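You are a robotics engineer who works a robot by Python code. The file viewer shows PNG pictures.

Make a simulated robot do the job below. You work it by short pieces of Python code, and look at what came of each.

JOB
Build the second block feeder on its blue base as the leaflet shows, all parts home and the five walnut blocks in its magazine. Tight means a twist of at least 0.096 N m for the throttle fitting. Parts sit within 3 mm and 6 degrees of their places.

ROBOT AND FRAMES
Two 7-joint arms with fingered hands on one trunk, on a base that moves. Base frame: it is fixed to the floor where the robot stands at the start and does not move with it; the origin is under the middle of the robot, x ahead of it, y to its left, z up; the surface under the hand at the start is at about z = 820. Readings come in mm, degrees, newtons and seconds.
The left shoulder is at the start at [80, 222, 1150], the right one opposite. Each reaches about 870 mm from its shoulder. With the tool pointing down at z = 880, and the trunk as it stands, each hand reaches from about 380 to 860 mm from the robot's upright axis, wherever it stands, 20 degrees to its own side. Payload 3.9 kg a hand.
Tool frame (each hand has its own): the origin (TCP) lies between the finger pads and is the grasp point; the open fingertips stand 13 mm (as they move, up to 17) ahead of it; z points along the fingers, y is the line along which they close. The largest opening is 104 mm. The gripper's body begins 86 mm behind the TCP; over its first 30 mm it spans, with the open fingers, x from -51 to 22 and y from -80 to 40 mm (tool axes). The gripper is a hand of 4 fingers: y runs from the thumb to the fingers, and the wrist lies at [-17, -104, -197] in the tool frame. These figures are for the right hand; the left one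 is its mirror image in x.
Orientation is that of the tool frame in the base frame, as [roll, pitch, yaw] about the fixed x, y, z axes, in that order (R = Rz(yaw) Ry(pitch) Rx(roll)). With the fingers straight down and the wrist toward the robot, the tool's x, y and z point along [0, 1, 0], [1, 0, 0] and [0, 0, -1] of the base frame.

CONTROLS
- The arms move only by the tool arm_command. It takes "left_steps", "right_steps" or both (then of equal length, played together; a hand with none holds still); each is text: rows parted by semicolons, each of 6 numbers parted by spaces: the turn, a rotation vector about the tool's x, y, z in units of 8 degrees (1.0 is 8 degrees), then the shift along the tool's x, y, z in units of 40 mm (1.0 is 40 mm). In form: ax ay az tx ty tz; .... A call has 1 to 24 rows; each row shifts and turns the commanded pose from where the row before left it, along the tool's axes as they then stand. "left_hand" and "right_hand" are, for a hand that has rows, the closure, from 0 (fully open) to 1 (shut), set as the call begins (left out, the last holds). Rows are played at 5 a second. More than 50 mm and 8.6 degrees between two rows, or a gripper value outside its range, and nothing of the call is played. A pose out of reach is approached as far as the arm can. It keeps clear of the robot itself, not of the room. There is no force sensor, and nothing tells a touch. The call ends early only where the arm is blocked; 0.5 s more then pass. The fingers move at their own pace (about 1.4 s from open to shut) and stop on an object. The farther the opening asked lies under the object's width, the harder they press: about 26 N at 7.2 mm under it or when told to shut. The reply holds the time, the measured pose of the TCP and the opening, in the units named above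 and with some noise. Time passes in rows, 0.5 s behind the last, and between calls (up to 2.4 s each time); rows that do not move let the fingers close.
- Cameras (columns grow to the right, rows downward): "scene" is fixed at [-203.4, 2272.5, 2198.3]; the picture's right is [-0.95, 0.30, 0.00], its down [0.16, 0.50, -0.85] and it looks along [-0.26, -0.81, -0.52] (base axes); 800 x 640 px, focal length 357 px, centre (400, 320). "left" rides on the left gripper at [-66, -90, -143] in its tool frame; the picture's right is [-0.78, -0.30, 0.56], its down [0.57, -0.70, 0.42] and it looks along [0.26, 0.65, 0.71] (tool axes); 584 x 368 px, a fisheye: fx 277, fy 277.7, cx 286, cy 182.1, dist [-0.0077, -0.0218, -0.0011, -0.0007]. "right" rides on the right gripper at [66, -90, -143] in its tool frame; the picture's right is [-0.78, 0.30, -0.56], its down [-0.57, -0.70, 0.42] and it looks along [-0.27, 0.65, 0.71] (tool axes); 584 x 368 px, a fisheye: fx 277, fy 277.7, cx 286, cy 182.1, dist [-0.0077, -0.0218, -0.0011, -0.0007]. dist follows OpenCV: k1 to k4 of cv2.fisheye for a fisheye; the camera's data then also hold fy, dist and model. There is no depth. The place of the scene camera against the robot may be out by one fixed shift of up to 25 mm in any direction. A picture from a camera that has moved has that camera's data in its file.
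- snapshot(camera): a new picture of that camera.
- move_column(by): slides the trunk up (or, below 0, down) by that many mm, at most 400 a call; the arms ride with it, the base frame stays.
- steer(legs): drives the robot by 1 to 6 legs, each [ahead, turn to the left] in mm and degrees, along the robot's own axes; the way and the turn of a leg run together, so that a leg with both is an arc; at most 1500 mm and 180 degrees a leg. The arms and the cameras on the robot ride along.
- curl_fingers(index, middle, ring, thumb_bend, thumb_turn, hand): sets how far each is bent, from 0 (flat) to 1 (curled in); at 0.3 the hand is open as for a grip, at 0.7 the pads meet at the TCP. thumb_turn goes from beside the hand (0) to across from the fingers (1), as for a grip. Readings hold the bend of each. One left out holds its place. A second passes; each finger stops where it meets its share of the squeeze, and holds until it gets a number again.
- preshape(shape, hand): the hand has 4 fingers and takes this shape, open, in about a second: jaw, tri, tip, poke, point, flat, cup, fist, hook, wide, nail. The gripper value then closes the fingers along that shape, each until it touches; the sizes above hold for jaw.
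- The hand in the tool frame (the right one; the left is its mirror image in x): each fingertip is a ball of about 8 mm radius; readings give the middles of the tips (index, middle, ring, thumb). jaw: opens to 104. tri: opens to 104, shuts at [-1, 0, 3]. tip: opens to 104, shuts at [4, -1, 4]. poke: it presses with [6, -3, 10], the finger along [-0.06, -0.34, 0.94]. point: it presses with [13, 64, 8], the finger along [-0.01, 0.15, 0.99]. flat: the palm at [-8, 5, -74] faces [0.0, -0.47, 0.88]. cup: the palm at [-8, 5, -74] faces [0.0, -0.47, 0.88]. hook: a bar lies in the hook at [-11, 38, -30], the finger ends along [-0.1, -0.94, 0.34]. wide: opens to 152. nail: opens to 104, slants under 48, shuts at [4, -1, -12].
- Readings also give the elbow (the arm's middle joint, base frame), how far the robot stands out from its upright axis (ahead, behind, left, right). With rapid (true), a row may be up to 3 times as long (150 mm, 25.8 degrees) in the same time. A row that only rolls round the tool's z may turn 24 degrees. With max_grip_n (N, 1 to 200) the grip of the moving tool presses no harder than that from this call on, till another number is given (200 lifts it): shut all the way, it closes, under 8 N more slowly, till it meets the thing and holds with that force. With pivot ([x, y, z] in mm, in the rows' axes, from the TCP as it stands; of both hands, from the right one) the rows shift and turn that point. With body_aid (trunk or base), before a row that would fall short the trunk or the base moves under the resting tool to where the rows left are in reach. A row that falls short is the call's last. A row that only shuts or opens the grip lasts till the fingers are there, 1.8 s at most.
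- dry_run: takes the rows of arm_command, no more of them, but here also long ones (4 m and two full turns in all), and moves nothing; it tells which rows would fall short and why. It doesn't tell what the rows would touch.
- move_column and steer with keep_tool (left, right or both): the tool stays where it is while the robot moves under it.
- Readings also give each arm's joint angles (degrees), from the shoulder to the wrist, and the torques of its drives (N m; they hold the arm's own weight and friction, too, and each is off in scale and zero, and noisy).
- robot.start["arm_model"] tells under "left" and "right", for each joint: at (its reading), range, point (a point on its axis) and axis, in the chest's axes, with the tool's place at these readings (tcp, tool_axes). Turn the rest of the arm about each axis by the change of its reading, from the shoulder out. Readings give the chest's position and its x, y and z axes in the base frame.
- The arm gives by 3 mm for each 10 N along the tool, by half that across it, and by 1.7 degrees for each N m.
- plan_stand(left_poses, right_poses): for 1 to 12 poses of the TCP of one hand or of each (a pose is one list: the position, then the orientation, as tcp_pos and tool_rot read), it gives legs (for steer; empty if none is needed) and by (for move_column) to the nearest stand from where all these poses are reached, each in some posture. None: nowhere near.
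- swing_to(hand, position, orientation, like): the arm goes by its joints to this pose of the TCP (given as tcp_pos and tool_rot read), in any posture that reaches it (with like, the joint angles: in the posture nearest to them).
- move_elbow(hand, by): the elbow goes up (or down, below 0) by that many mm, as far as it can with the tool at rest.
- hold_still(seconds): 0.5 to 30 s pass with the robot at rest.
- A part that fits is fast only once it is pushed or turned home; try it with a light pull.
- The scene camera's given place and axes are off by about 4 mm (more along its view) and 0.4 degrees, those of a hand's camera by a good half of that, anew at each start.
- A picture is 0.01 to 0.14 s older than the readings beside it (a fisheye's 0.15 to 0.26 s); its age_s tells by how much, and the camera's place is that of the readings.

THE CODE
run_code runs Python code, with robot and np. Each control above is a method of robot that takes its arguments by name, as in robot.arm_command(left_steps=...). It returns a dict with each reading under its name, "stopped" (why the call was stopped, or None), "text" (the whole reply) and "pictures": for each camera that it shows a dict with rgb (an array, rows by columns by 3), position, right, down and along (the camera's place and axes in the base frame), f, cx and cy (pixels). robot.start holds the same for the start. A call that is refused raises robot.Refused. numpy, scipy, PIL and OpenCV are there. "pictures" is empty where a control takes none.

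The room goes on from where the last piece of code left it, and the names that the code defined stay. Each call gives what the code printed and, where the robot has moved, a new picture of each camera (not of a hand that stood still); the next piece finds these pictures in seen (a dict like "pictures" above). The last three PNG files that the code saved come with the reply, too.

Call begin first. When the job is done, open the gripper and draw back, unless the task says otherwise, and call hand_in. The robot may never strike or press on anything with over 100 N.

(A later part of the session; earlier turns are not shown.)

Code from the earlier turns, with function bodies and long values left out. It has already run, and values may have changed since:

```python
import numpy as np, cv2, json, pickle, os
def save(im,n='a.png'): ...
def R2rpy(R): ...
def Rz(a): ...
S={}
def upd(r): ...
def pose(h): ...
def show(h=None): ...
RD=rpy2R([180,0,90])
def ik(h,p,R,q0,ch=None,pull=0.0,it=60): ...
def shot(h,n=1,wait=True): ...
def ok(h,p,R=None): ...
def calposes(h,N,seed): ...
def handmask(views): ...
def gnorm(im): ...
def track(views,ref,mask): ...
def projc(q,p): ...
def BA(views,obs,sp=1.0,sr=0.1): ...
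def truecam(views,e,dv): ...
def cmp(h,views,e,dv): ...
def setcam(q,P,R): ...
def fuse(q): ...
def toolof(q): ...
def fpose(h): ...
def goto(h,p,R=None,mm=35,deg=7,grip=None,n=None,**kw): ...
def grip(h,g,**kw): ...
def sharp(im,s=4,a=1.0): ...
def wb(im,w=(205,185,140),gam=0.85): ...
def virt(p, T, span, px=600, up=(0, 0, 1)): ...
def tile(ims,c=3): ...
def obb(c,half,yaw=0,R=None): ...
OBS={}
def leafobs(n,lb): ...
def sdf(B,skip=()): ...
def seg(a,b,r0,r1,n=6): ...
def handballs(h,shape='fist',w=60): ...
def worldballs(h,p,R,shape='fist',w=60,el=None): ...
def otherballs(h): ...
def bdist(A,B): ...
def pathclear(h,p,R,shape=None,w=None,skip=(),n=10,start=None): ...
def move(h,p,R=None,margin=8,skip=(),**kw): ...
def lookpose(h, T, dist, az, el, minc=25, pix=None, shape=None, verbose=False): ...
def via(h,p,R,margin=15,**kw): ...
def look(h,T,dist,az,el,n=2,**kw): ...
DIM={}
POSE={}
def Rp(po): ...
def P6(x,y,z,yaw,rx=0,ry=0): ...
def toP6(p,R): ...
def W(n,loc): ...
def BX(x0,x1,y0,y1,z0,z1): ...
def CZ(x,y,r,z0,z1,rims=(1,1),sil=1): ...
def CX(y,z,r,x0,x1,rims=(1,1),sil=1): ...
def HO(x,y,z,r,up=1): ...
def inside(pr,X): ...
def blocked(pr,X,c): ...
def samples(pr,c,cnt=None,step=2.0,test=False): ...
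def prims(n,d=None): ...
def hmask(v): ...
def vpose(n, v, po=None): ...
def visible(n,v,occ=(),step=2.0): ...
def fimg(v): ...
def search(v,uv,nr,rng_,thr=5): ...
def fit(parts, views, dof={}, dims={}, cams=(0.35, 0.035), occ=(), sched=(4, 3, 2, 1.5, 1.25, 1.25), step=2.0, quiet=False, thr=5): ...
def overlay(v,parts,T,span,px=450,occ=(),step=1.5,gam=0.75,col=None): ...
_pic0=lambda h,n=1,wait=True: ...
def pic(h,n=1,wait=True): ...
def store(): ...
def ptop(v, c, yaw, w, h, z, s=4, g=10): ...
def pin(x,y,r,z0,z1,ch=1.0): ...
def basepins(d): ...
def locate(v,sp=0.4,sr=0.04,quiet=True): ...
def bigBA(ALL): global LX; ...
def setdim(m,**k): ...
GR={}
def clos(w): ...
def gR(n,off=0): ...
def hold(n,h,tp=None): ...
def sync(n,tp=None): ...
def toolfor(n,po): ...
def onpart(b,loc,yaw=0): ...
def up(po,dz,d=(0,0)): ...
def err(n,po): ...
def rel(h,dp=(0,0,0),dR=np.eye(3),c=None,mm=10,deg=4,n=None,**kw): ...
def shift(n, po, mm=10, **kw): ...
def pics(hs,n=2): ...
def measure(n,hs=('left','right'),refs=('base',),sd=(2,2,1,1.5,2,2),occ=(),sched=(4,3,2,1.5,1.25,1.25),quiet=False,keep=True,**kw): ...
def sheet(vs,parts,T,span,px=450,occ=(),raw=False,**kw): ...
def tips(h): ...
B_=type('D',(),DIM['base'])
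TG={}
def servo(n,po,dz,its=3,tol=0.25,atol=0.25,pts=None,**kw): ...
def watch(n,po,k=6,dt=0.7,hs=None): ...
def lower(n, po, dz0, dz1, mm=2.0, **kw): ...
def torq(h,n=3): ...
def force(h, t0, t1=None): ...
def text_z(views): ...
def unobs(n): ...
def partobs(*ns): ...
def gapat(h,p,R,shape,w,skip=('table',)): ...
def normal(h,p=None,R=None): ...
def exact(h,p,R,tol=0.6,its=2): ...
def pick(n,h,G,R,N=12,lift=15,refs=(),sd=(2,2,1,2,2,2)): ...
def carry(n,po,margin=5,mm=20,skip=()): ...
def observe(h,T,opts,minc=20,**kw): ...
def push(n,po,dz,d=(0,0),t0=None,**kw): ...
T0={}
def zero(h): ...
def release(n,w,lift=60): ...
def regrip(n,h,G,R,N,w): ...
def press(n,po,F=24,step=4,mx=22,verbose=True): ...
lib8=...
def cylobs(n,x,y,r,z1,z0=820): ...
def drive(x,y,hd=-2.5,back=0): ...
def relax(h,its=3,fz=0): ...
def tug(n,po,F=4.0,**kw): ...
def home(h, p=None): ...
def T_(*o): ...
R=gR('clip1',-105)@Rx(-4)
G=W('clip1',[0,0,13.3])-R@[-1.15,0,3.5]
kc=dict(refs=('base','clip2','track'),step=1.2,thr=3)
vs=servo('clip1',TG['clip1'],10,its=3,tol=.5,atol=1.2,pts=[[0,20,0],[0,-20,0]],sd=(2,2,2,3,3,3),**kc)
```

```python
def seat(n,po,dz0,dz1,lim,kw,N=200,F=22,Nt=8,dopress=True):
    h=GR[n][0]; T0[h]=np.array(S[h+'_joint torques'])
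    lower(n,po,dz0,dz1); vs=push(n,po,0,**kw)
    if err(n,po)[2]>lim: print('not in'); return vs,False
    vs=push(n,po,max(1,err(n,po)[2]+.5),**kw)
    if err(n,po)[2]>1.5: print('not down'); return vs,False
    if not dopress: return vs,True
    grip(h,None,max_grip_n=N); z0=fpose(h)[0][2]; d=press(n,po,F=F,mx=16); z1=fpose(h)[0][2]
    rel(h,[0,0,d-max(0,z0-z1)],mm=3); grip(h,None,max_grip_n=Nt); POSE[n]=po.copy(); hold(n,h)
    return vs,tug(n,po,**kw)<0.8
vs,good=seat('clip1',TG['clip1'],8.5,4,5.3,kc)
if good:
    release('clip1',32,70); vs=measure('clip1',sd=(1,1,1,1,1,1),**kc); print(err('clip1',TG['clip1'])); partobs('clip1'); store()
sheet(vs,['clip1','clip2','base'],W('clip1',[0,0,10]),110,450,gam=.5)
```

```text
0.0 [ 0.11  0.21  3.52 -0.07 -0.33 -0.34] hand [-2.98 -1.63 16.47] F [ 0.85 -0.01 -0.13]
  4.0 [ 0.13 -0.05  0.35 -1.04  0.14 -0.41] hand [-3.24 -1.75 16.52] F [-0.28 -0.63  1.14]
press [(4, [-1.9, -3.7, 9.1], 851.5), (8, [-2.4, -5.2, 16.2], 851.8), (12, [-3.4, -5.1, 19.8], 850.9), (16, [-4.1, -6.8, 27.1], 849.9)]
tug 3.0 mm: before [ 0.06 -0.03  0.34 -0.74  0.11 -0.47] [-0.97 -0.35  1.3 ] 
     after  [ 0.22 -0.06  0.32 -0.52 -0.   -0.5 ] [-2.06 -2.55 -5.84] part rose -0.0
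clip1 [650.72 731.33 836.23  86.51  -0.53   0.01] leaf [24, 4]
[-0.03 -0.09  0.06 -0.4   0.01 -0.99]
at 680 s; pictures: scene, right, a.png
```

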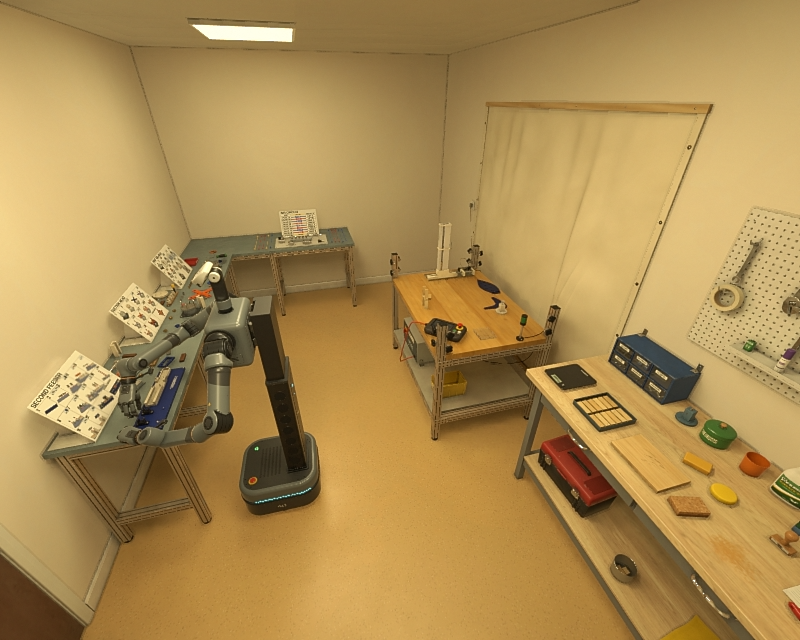

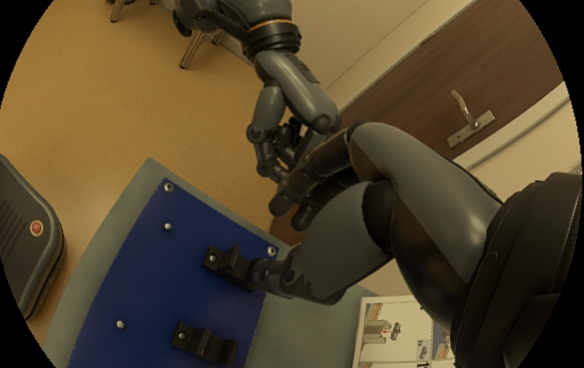

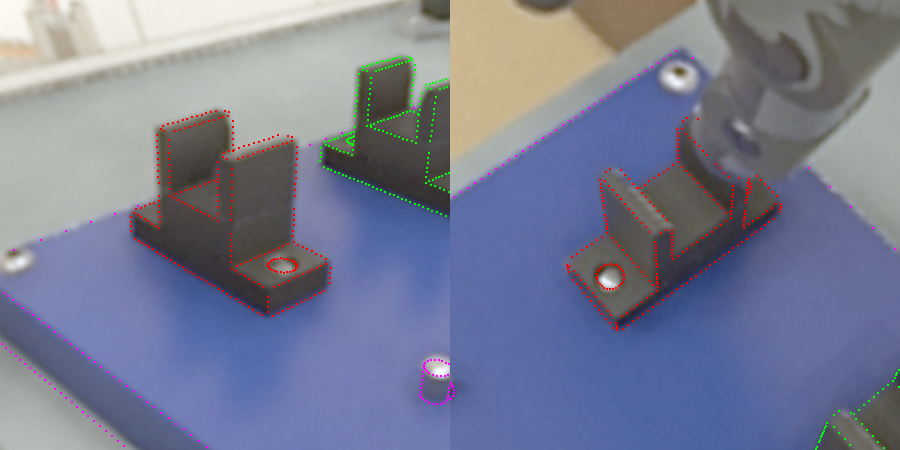

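```python
p,R=pose('right'); move('right',p+[0,-60,90],R); home('right'); home('left')
drive(180,390,back=40); GAM[0]=.8
R=gR('slide'); G=W('slide',[78,0,12.3])
print([gapat('right',G-R[:,2]*d,R,'tri',37,('slide','table')) for d in(0,15,30,70,120)])
grip('right',clos(37),max_grip_n=10); print(via('right',G+[0,0,70],R) is not None)
vs=measure('slide',['right'],refs=('cyl','block2','block3'),sd=(2,2,0,1,0,0)); show('right')
sheet(vs,['slide','cyl','block2'],W('slide',[45,0,5]),190,500)
```

```text
at [179.6, 392.5, -2.9]
[(3.1, 'cyl#2'), (10.8, 'block2#0'), (20.7, 'cyl#2'), (55.8, 'cyl#2'), (71.5, 'wall')]
True
slide [897.09 264.67 820.3  -92.18   0.     0.  ] leaf [6]
right [893.6, 186.2, 900.3] [-179.9, 0.2, 88.0] w 34.1 q [48.7, 36.3, -55.2, 73.0, 33.5, -55.2, 49.1] elb [468.6, 32.7, 1127.5]
base [179.6, 392.5, -3.0] chest [180.0, 392.7, 1268.1] t 702.7
at 703 s; pictures: scene, right, left, a.png
```

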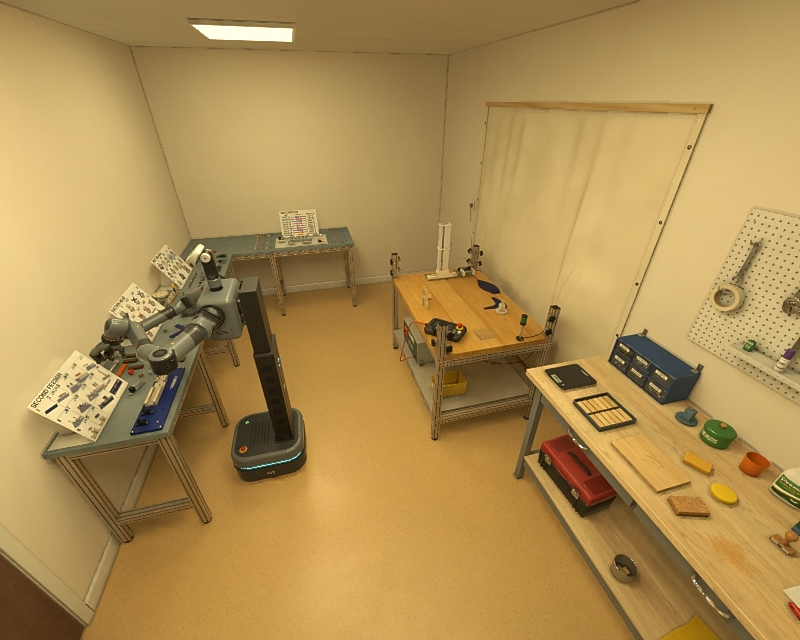

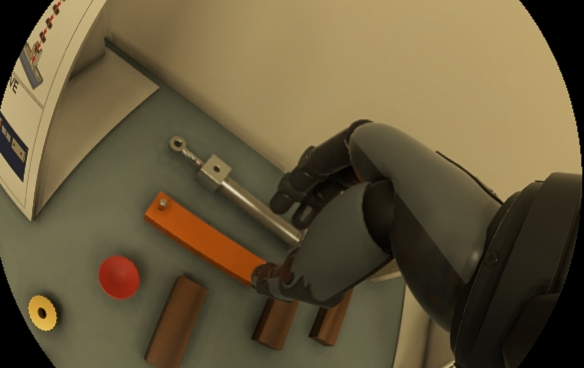

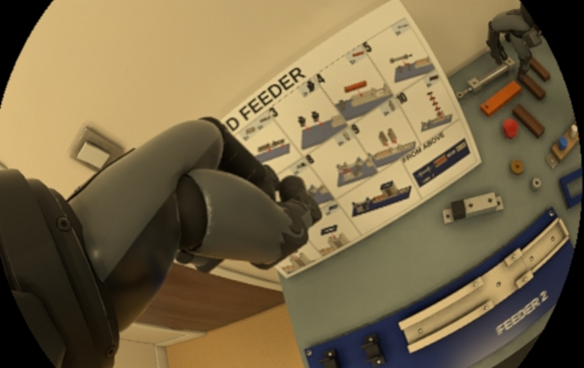

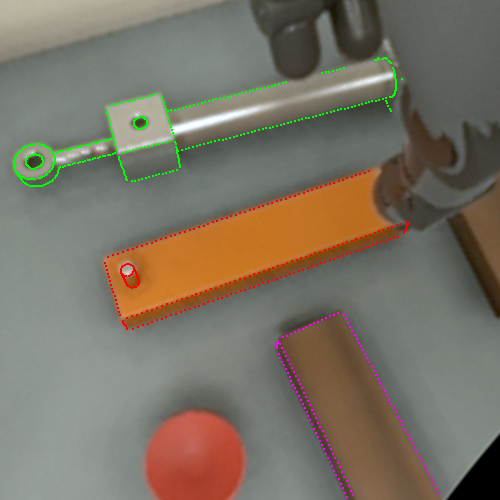

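```python
vs=pick('slide','right',W('slide',[78,0,12.9]),gR('slide'),N=12,refs=('cyl','block2'))
rel('right',[-10,0,70],mm=15); sync('slide')
GAPX=(DIM['track']['x1']+DIM['track']['x2'])/2
gx=(GR['slide'][2].T@(np.array([-1.15,0,3.5])-GR['slide'][1]))[0]; print(gx)
TS=onpart('track',[GAPX-gx,0,DIM['track']['f']])
carry('slide',up(TS,70),mm=30); carry('slide',up(TS,36),mm=10)
observe('left',W('track',[90,0,25]),[(230,110,50),(230,120,40),(240,130,45),(250,110,35)])
ks=dict(refs=('track','base'))
vs=measure('slide',**ks); print(err('slide',TS))
sheet(vs,['slide','track'],W('slide',[40,0,-5]),170,600)
```

```text
at [ 0.53 -0.06  0.06]
right w 19.2 [[7.8, 18.1, 4.0], [-10.9, 17.6, 3.6], [-29.9, -7.4, -60.8], [-0.5, -18.4, 3.7]] [0.62, 0.62, 1.0, 0.63, 1.0]
slide [896.23 264.5  835.63 -91.69  -0.73  -0.67] leaf [0] in hand [77.43 -2.11 13.23]
78.68237486838923
observer at 230 110 50 [17.0, 82.0, -52.1, 118.4, 64.8, -12.0, 31.3]
slide [644.53 530.27 881.22 -93.15   0.1   -0.53] leaf [120, 98] in hand [77.81 -0.54 14.32]
[-1.15  3.03 34.98  0.15 -0.53 -0.76]
at 717 s; pictures: scene, right, left, a.png
```

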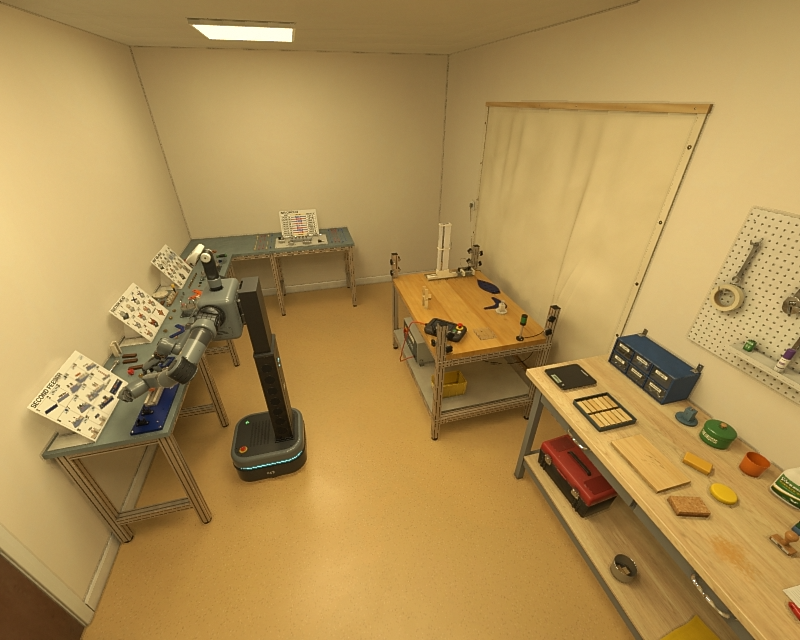

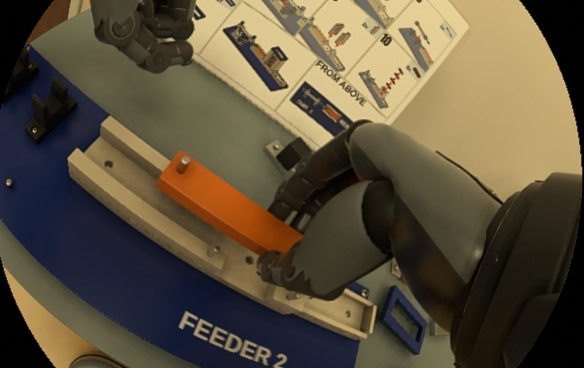

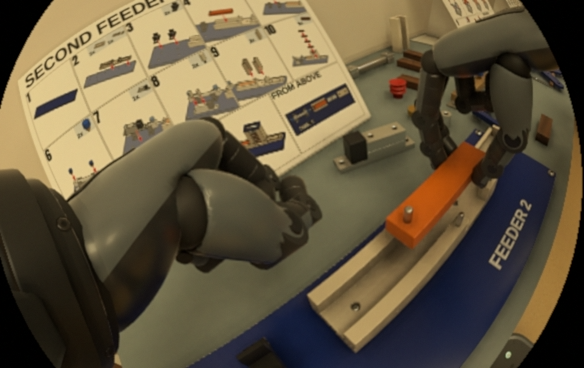

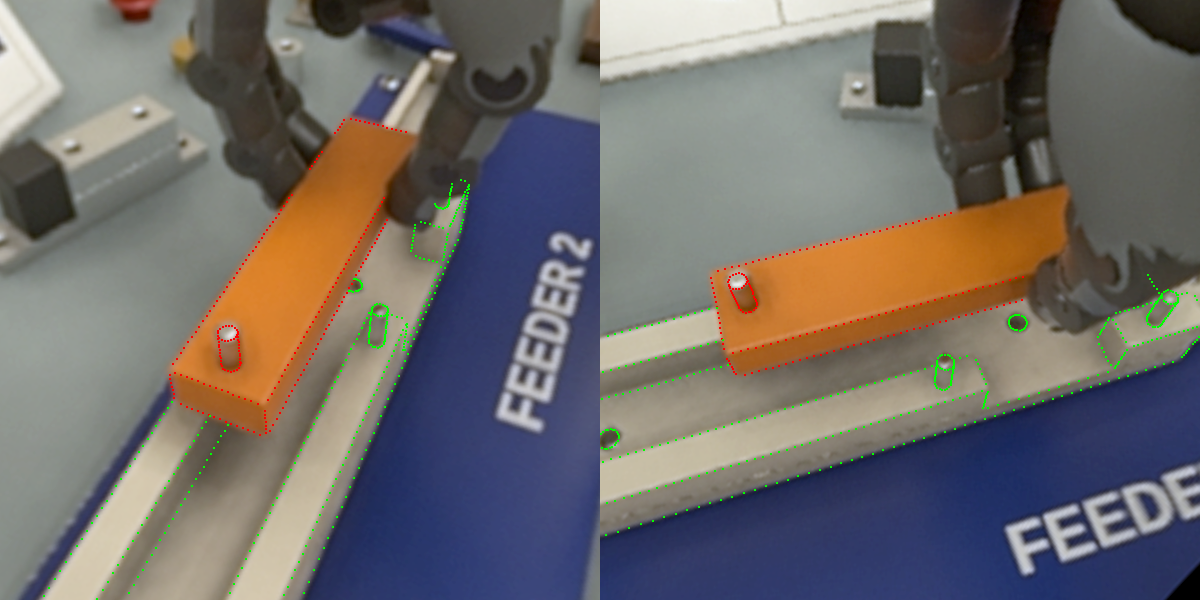

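```python
def tipsin(h,n):
    p,R=fpose(h); return ((np.array(S[h+'_fingertips'])@R.T+p)-POSE[n][:3])@Rp(POSE[n])
vs=servo('slide',TS,19,its=3,tol=.6,atol=.8,pts=[[-7,0,0],[104,0,0]],**ks); print(tipsin('right','track'),GAPX)
T0['right']=np.array(S['right_joint torques'])
vs=measure('slide',quiet=True,**ks); print(err('slide',TS))
lower('slide',TS,18,12.5); vs=push('slide',TS,0,**ks); print(tipsin('right','track'))
```

```text
slide err [-0.41  0.39 18.52 -0.02 -0.16 -0.47] hand [77.86 -0.32 14.45]
[[123.37  17.82  37.65]
 [142.77  17.61  37.28]
 [161.2   -6.7  104.55]
 [130.93 -18.6   38.04]] 132.3501490787049
[-0.76 -0.12 18.58  0.02 -0.05 -0.37]
  0.0 [-0.07 -1.15 13.92 -0.54  0.53  1.1 ] hand [77.72 -2.06 13.69] F [-0.28  0.2  -0.11]
[[124.19  18.9   31.81]
 [143.59  18.8   31.32]
 [162.6   -5.06  98.59]
 [133.57 -16.66  31.83]]
at 721 s; pictures: scene, right
```

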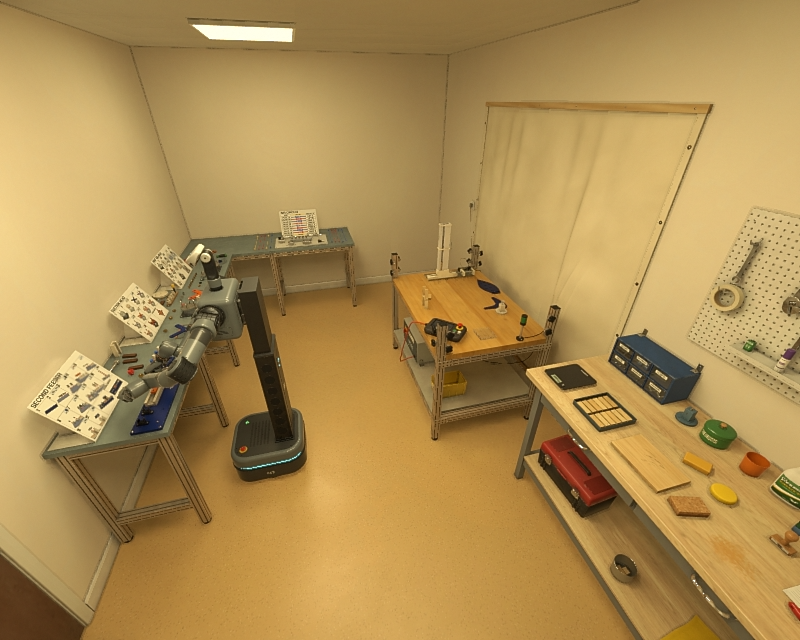

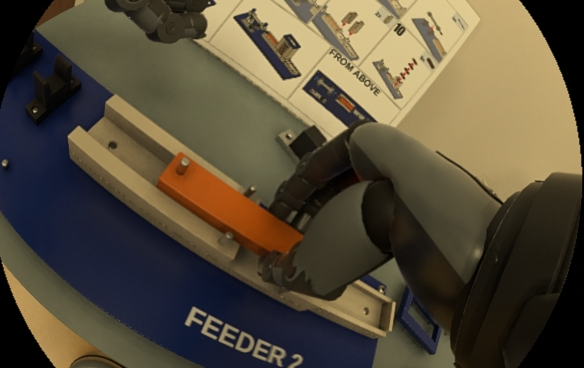

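```python
vs=push('slide',TS,6,(-1.2,-.3),**ks)
vs=push('slide',TS,err('slide',TS)[2]-.3,**ks)
if err('slide',TS)[2]<1.8:
    release('slide',34,55); vs=measure('slide',sd=(1,1,1,1,1,1),**ks); print(err('slide',TS))
    upd(robot.preshape(shape='poke',hand='right')); tips('right'); vs=pics(['left'])
    p,R=fpose('right'); save(wb(virt(vs[0],p+[0,0,35],170,500)['rgb'],gam=.6))
```

```text
6.0 [-1.49 -0.35  7.01 -0.3  -0.22  0.09] hand [77.85 -0.77 14.7 ] F [-0.55  0.15  0.06]
  6.7 [-1.65 -0.42  1.31  0.38  0.26  0.26] hand [78.   -0.81 14.09] F [-0.68  0.09  0.59]
slide [640.75 530.75 847.03 -91.74  -0.08   0.44] leaf [122, 106]
[-1.48 -0.73  0.78 -0.02  0.45  0.65]
right w 0.2 [[7.6, -2.4, 2.3], [-11.0, -2.1, -42.9], [-30.1, -7.8, -49.3], [17.3, 2.3, -33.8]] [0.72, 0.91, 0.92, 1.0, 0.85]
at 732 s; pictures: scene, right, a.png
```

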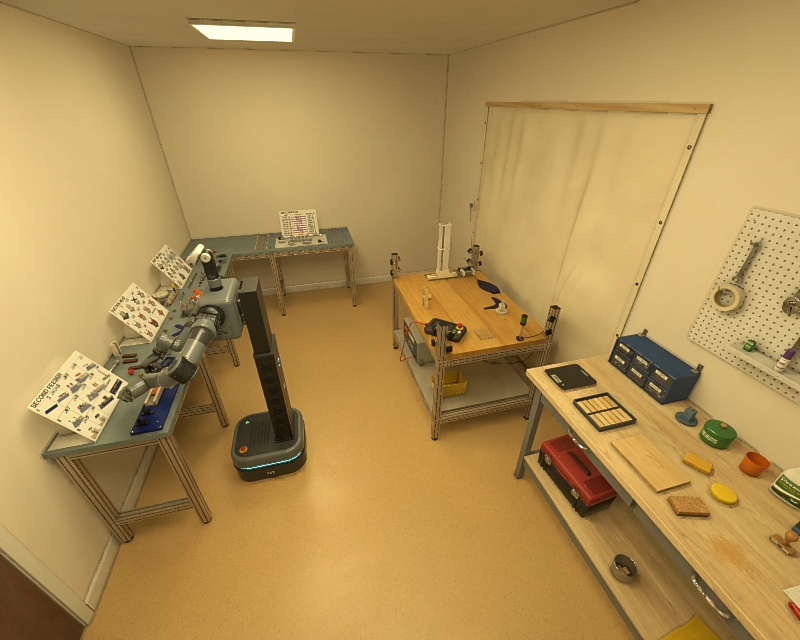

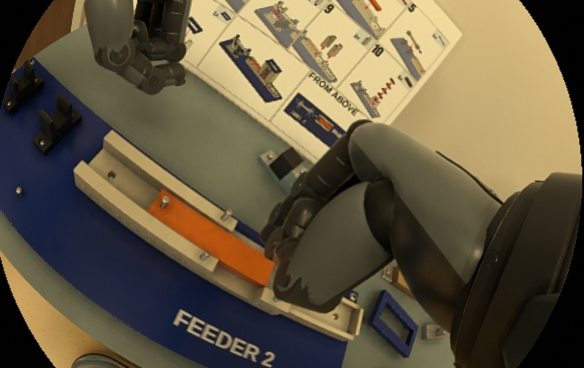

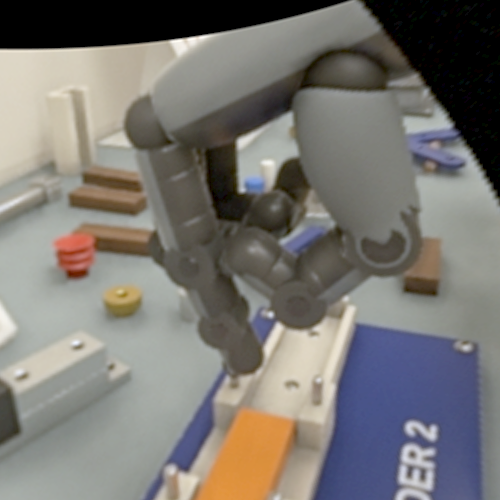

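```python
cm=(POSE['clip1'][:3]+POSE['clip2'][:3])/2; print('clip middle on base',(cm-POSE['base'][:3])@Rp(POSE['base']))
CXB=(B_.c1+B_.c2)/2+.25
TG['cyl']=onpart('base',[CXB,B_.ya-.1,0.8+26])
pinw=W('base',[CXB+DIM['cyl']['e'],B_.ya,0]); px=((pinw-POSE['track'][:3])@Rp(POSE['track']))[0]
TG['slide']=onpart('track',[px,0,DIM['track']['f']]); print(px,err('slide',TG['slide']))
Rk=gR('track'); tip=np.array([7.0,-2.7,2.3])
def finger(x,y,z,mm=8): goto('right',W('track',[x,y,z])-Rk@tip,Rk,mm=mm)
x0=px+err('slide',TG['slide'])[0]
finger(x0+17,-.3,60,20); exact('right',W('track',[x0+17,-.3,60])-Rk@tip,Rk,.4); finger(x0+17,-.3,33); print(tipsin('right','track')[0])
finger(px+10+5,-.3,33,6); print(tipsin('right','track')[0])
POSE['slide']=TG['slide'].copy(); POSE['slide'][:3]+=Rp(TG['slide'])[:,0]*5
vs=measure('slide',sd=(4,1,.5,1,.3,.3),sched=(6,4,3,2,1.5,1.25),**ks); print(err('slide',TG['slide']))
sheet(vs,['slide','track'],W('slide',[30,0,10]),170,600)
```

```text
clip middle on base [-154.49   25.43    0.82]
-10.594964923050627 [62.78 -0.73  0.78 -0.02  0.45  0.65]
[68.19  3.98 31.69]
[ 5.24  2.3  30.8 ]
slide [643.44 586.96 846.3  -92.42  -0.1   -0.15] leaf [118, 79]
[ 6.51 -0.38  0.06 -0.04 -0.14 -0.03]
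at 738 s; pictures: scene, right, a.png
```

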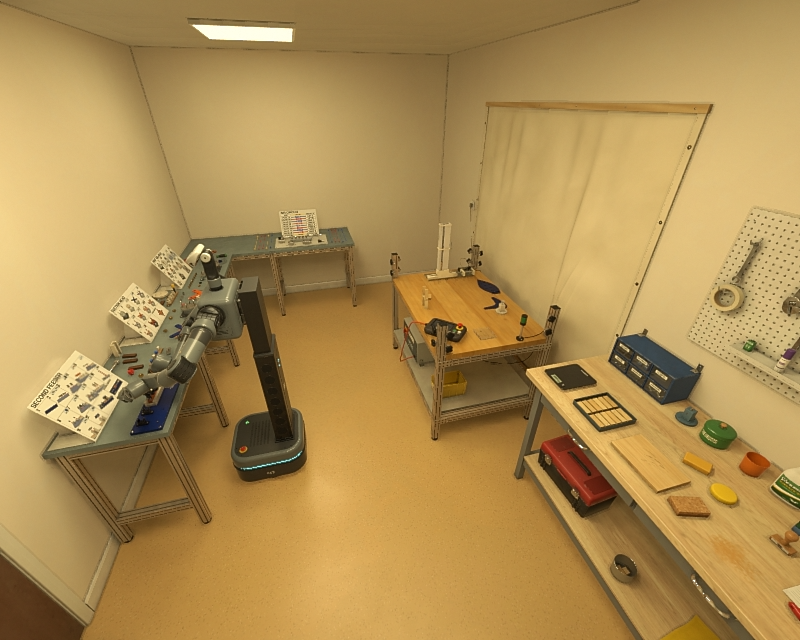

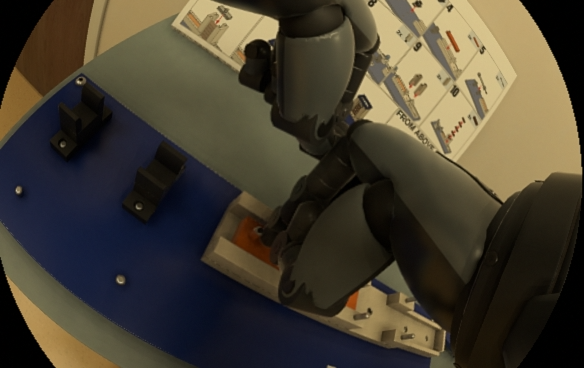

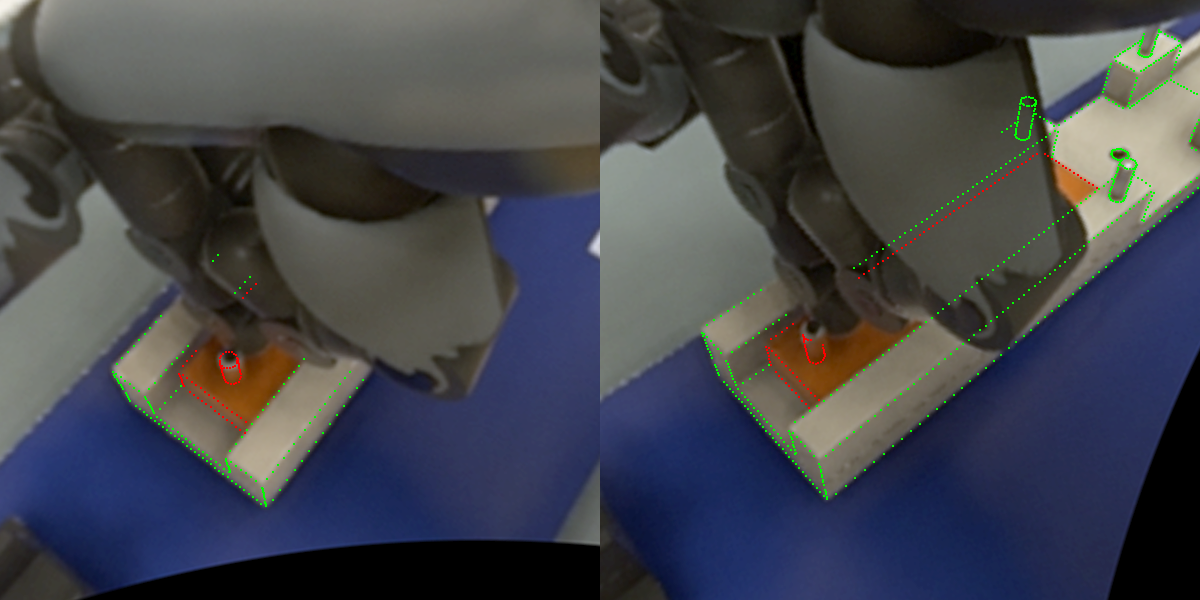

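```python
p,R=pose('right'); print('hand to hand',bdist(worldballs('right',p,R,'tip',0),otherballs('right')))
rel('left',[0,70,10],mm=15)
for i in range(3):
    e=err('slide',TG['slide'])[0]
    if e<0.4: break
    d=e-0.3 if e>2 else e; rel('right',Rp(TG['slide'])@[-d,0,0],mm=1.5); POSE['slide'][:3]-=Rp(TG['slide'])[:,0]*d
    vs=measure('slide',sd=(2,1,.5,1,.3,.3),quiet=True,**ks); print(err('slide',TG['slide']))
rel('right',Rp(TG['slide'])@[5,0,0],mm=3); rel('right',[0,-30,70],mm=15)
vs=measure('slide',sd=(2,1,.5,1,.3,.3),**ks); print(err('slide',TG['slide'])); partobs('slide'); store()
sheet(vs,['slide','track'],W('slide',[30,0,10]),170,450)
```

```text
hand to hand -14.15546383423429
[-0.77 -0.39 -0.18 -0.09 -0.28  0.26]
slide [643.32 594.14 846.09 -92.29  -0.13  -0.04] leaf [117, 112]
[-0.66 -0.8  -0.15 -0.07 -0.04  0.09]
at 745 s; pictures: scene, right, left, a.png
```

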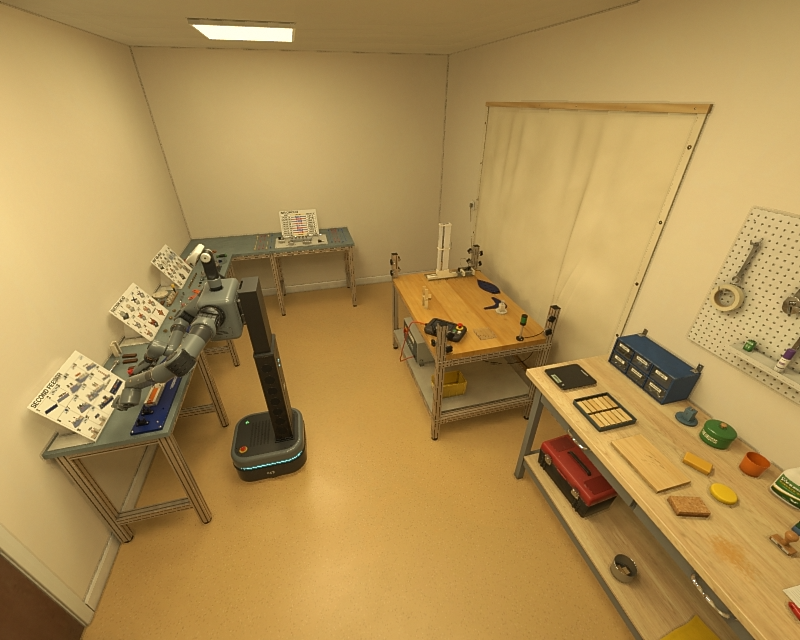

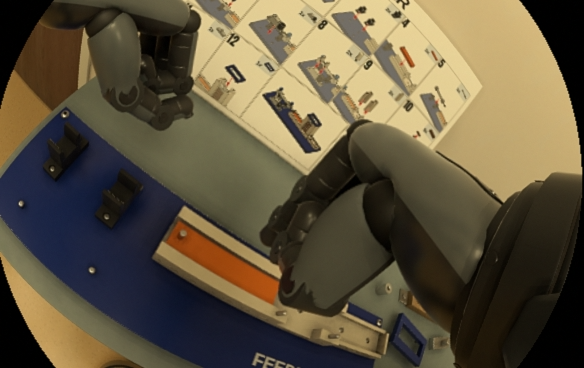

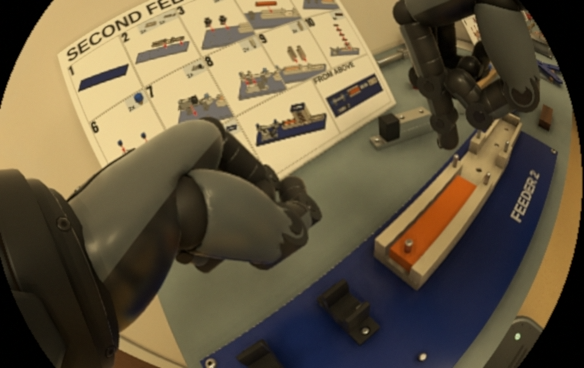

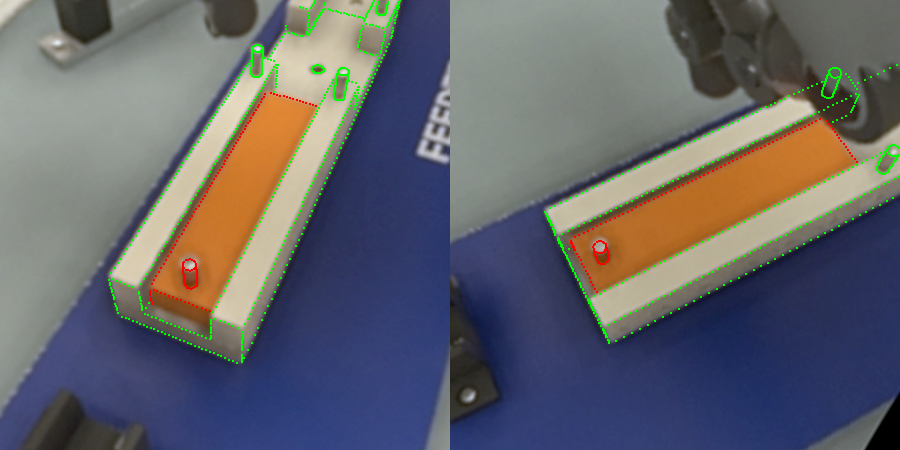

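```python
lib8=lib8.replace("if v.get('shape','fist')=='fist': m|=FISTMASK[h]","if v.get('shape','fist') in('fist','poke'): m|=FISTMASK[h]; cap(uv[0],rad[0],(X(345),150),20); cap((X(300),285),28,(X(352),222),45)"); open('lib8.py','w').write(lib8); exec(lib8)
move('right',[660,330,1000],RD); home('left')
OBS['cross']=obb([615,-145,830],[90,90,10],-2.3)
upd(robot.preshape(shape='tri',hand='right')); grip('right',clos(32),max_grip_n=12)
R=gR('cyl',180); G=W('cyl',[3,0,3.5]); print([gapat('right',G-R[:,2]*d,R,'tri',32,('cyl','table')) for d in(0,15,30,70,120)])
for yw in(85,-95):
    Rt=Rz(yw)@RD; Gt=np.array([620,-2,834.]); q,e,m,el=ik('right',Gt,Rt,S['right_joint angles'],pull=.3); print(yw,gapat('right',Gt,Rt,'tri',32),round(e),round(m),q.round())
print(via('right',G+[0,0,70],R) is not None)
vs=measure('cyl',['right'],refs=('block2','block3'),sd=(2,2,0,1,0,0))
sheet(vs,['cyl','block2'],W('cyl',[20,0,0]),220,500)
```

```text
[(16.8, 'wall'), (16.8, 'wall'), (16.8, 'wall'), (16.8, 'wall'), (16.8, 'wall')]
85 (16.2, 'cross') 0 50 [ 20.  74. -39.  90. 114. -64. -87.]
-95 (9.7, 'cross') 0 8 [   9.   47.  -37.  106.   15. -107.  128.]
True
cyl [949.29 183.5  830.51  84.31   0.     0.  ] leaf [0]
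at 757 s; pictures: scene, right, left, a.png
```

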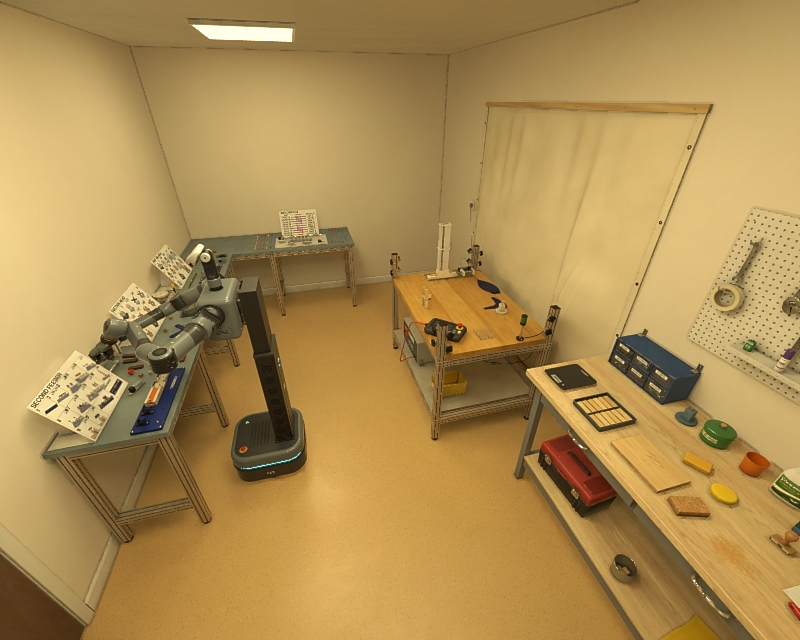

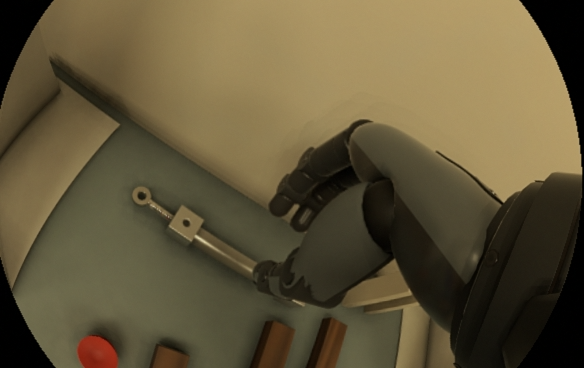

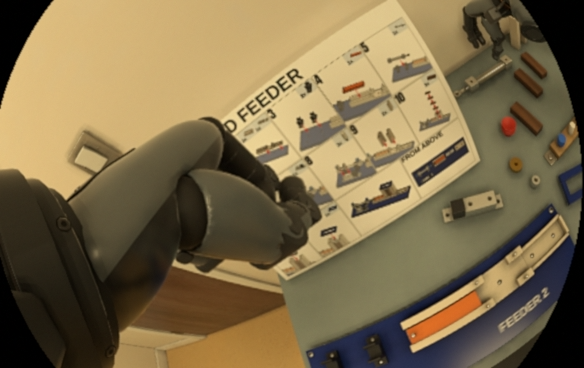

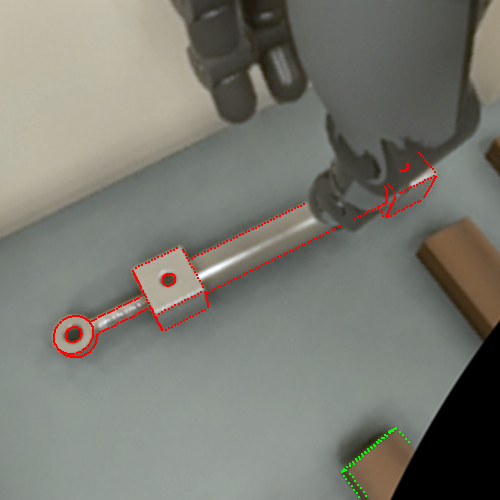

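```python
vs=pick('cyl','right',W('cyl',[4,0,3.5]),gR('cyl',180),N=12,refs=('block2',),sd=(2,2,1,2,4,2))
rel('right',[-30,0,90],mm=15); sync('cyl')
TC=P6(622,0,830.7,194)
carry('cyl',P6(720,60,970,120),mm=25); carry('cyl',up(TC,70),mm=25); carry('cyl',up(TC,12),mm=10)
vs=measure('cyl',['right'],refs=('weight','block1','frame'),sd=(2,2,1,2,4,2)); print(err('cyl',TC)); tips('right')
sheet(vs,['cyl','weight'],W('cyl',[20,0,0]),220,500)
```

```text
at [-0.64  0.05  0.87]
right w 12.7 [[7.9, 12.2, 4.6], [-11.3, 11.9, 2.7], [-30.1, -5.6, -64.1], [0.0, -15.8, 2.2]] [0.67, 0.67, 1.0, 0.64, 1.0]
cyl [946.57 183.13 845.79  83.4   -1.15  -0.52] leaf [0] in hand [-3.15 -2.43  3.94]
cyl [ 621.45    1.02  841.36 -166.49    0.7     0.64] leaf [0] in hand [-3.34 -2.14  5.39]
[ 0.29 -1.12 10.66  0.71  0.64 -0.49]
right w 12.6 [[7.9, 12.2, 4.6], [-11.3, 11.9, 2.7], [-30.4, -5.2, -64.1], [0.3, -14.6, 2.7]] [0.67, 0.68, 1.0, 0.64, 1.0]
at 773 s; pictures: scene, right, a.png
```

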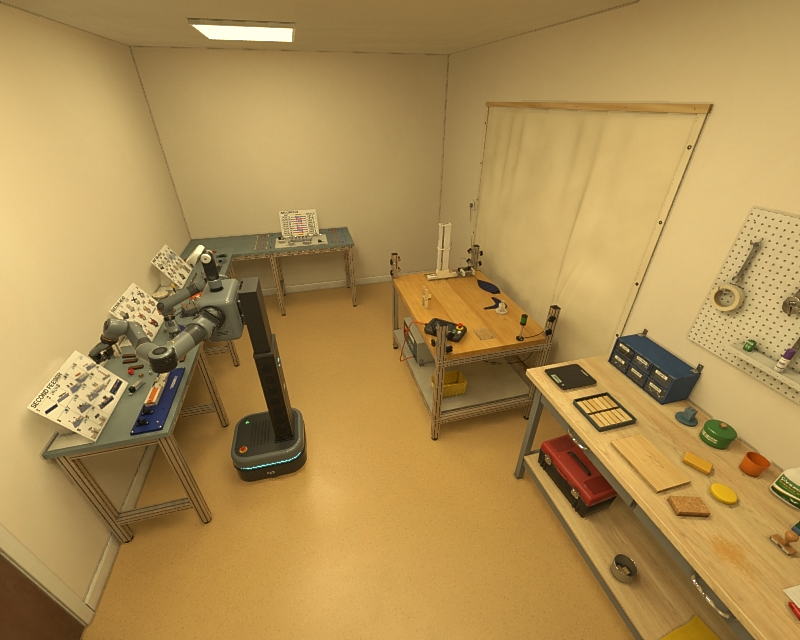

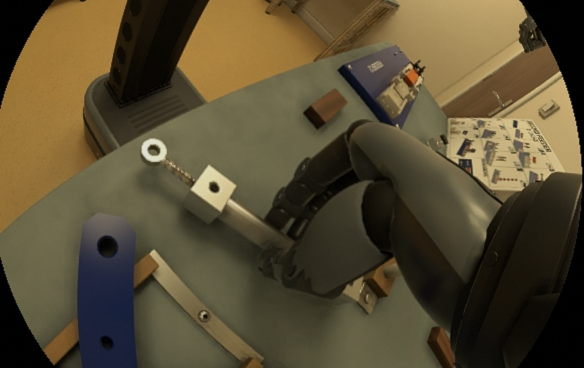

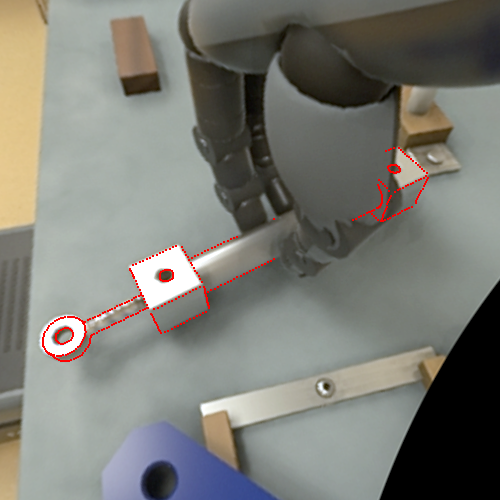

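```python
shift('cyl',up(TC,0),mm=3); sync('cyl'); release('cyl',32,70)
vs=measure('cyl',['right'],refs=('weight',),sd=(2,2,0.3,2,0,0)); POSE['cyl'][4:]=0; partobs('cyl')
R=gR('cyl',0); G=W('cyl',[1,0,2.6]); print(R2rpy(RD.T@R),gapat('right',G,R,'tri',32,('cyl','table')))
move('right',G+[0,0,120],Rz(15)@RD); move('right',G+[0,0,70],R); show('right')
vs=measure('cyl',['right'],refs=('weight','rack'),sd=(2,2,0.3,2,0,0))
sheet(vs,['cyl','weight'],W('cyl',[0,0,0]),220,500)
```

```text
cyl [ 621.15   -0.88  830.13 -165.83    0.2    -0.31] leaf [0]
[-0.   -0.   75.83] (8.9, 'cross')
right [620.1, -3.5, 901.8] [-179.6, 0.2, 14.0] w 32.8 q [18.5, 74.0, -49.7, 123.3, 30.2, -95.9, 128.0] elb [302.1, -106.7, 1183.7]
base [179.6, 392.5, -3.0] chest [178.7, 393.0, 1268.6] t 784.6
cyl [ 620.93    0.04  830.27 -166.11    0.      0.  ] leaf [0]
at 785 s; pictures: scene, right, a.png
```

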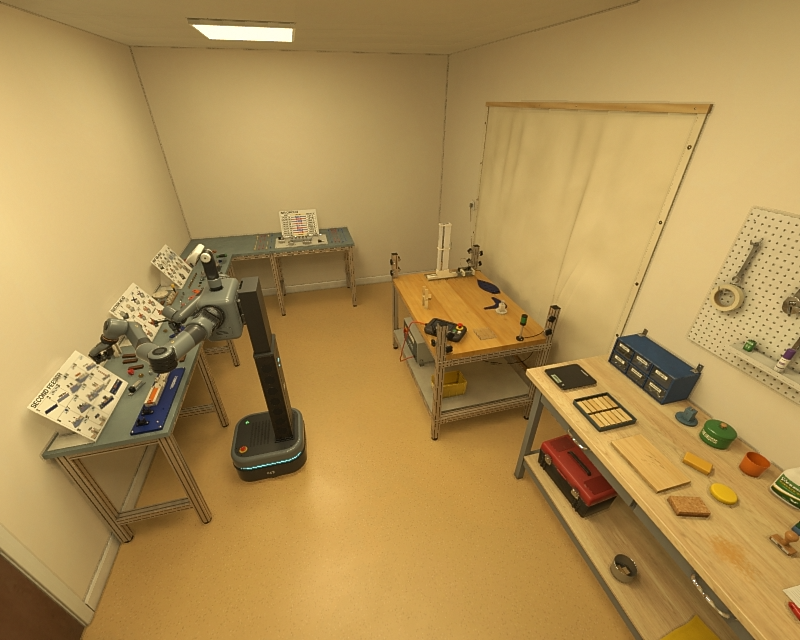

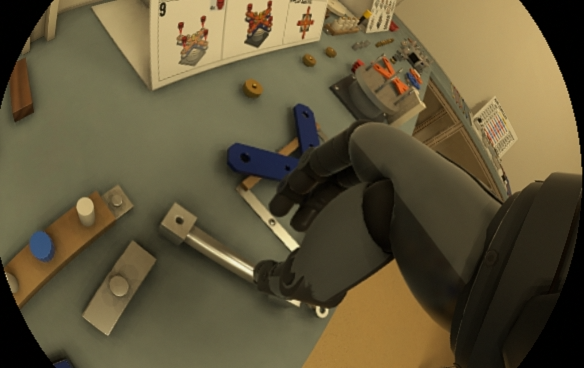

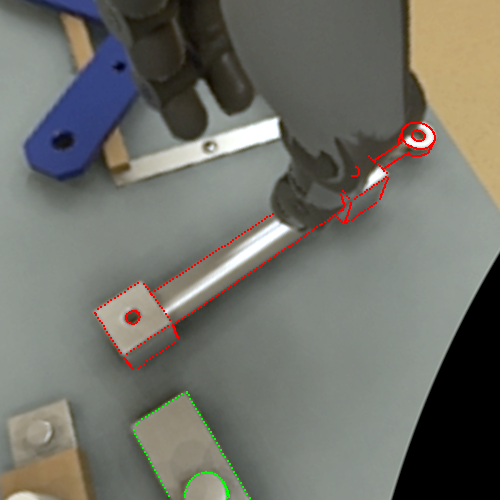

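```python
move('right',[620,0,1000],RD); home('right'); upd(robot.preshape(shape='fist',hand='right'))
drive(90,60,back=60)
upd(robot.preshape(shape='tri',hand='left')); grip('left',clos(32),max_grip_n=12)
move('right',[600,-330,1130],RD)
R=gR('cyl',0); G=W('cyl',[1,0,2.6]); print(gapat('left',G,R,'tri',32,('cyl','table')))
print(via('left',G+[0,0,70],R) is not None); show()
vs=measure('cyl',['left'],refs=('weight',),sd=(2,2,0.3,2,0,0))
sheet(vs,['cyl','weight'],W('cyl',[20,0,0]),220,500)
```

```text
at [80.9, 60.9, -3.2]
(10.1, 'cross')
True
left [622.8, -0.4, 904.2] [179.9, -0.3, 13.7] w 33.4 q [52.6, 40.0, -67.3, 99.7, 68.3, -47.9, -8.1] elb [417.0, 389.6, 1150.8]
right [599.3, -328.6, 1130.5] [-180.0, 0.0, 89.7] w 0.0 q [20.6, 109.6, -22.1, 125.8, 81.1, -47.3, 41.8] elb [154.8, -442.2, 1368.5]
base [80.9, 60.9, -3.3] chest [82.7, 60.2, 1269.3] t 812.6
cyl [ 620.88    0.21  830.33 -166.16    0.      0.  ] leaf [0]
at 813 s; pictures: scene, right, left, a.png
```

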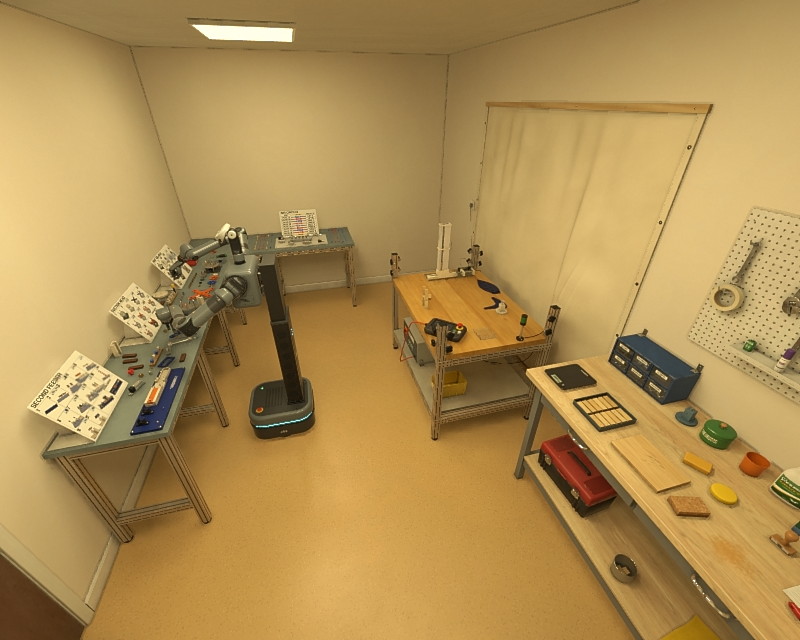

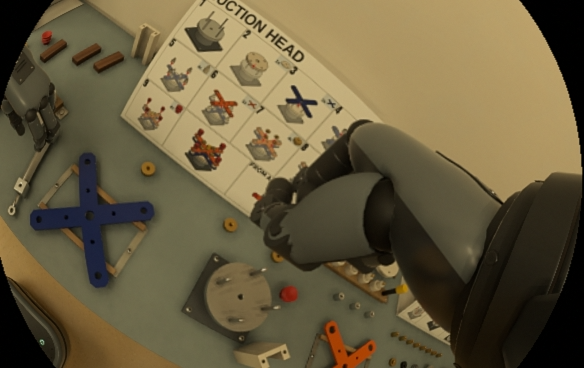

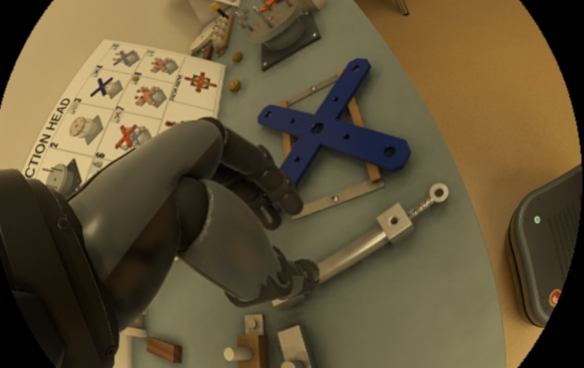

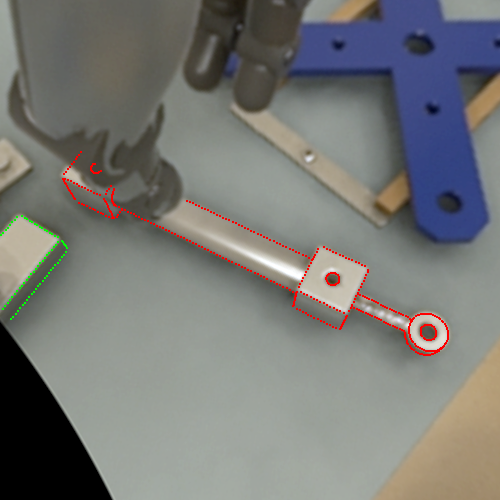

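```python
vs=pick('cyl','left',W('cyl',[2.5,0,2.6]),gR('cyl',0),N=10,refs=('weight',),sd=(2,2,1,2,4,2))
rel('left',[0,20,110],mm=15); move('left',[620,250,1110],RD,mm=25); home('right')
vs=measure('cyl',['left'],refs=(),cams=None,sd=(1,1,1,2,3,2)); tips('left')
drive(95,560); sync('cyl')
carry('cyl',up(TG['cyl'],100),mm=30); carry('cyl',up(TG['cyl'],32),mm=15)
observe('right',W('cyl',[70,0,-20]),[(215,235,25),(220,245,25),(230,225,28),(240,250,35)])
GAM[0]=.7; ky=dict(refs=('base','track','slide','clip1','clip2'),step=1.5,thr=4)
vs=measure('cyl',sd=(2,2,2,2,4,2),**ky); print(err('cyl',TG['cyl'])); tips('left')
sheet(vs,['cyl','slide','clip1','clip2'],W('cyl',[40,0,-15]),200,650,occ=['track'],gam=.6)
```

```text
at [ 0.51  0.21 -0.36]
left w 14.7 [[-7.7, 12.9, 2.9], [10.7, 12.6, 4.5], [29.1, -7.1, -55.1], [0.6, -17.2, 2.5]] [0.67, 0.67, 0.96, 0.63, 1.0]
cyl [ 620.82    1.5   846.06 -164.76    0.21    1.22] leaf [0] in hand [ 1.7  -1.52  1.87]
cyl [ 618.4   252.76 1106.95  -87.64    0.76    1.91] leaf [0] in hand [ 1.88 -1.6   2.72]
left w 12.5 [[-8.0, 13.2, 4.5], [10.9, 12.3, 3.9], [30.0, -4.1, -63.1], [-0.6, -15.0, 2.2]] [0.66, 0.67, 1.0, 0.64, 1.0]
at [94.0, 562.4, -2.4]
observer at 215 235 25 [31.0, 44.4, -61.0, 99.1, 6.3, -9.4, 21.0]
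cyl [649.8  695.05 894.07 -92.86   0.56  -1.14] leaf [51, 7] in hand [ 2.21 -0.8   1.91]
[-0.19  0.99 31.9   0.42 -1.13 -0.36]
left w 10.8 [[-8.2, 11.3, 3.6], [10.9, 12.1, 3.3], [29.8, -3.6, -65.4], [0.1, -15.4, 3.8]] [0.67, 0.67, 1.0, 0.65, 1.0]
at 844 s; pictures: scene, right, left, a.png
```

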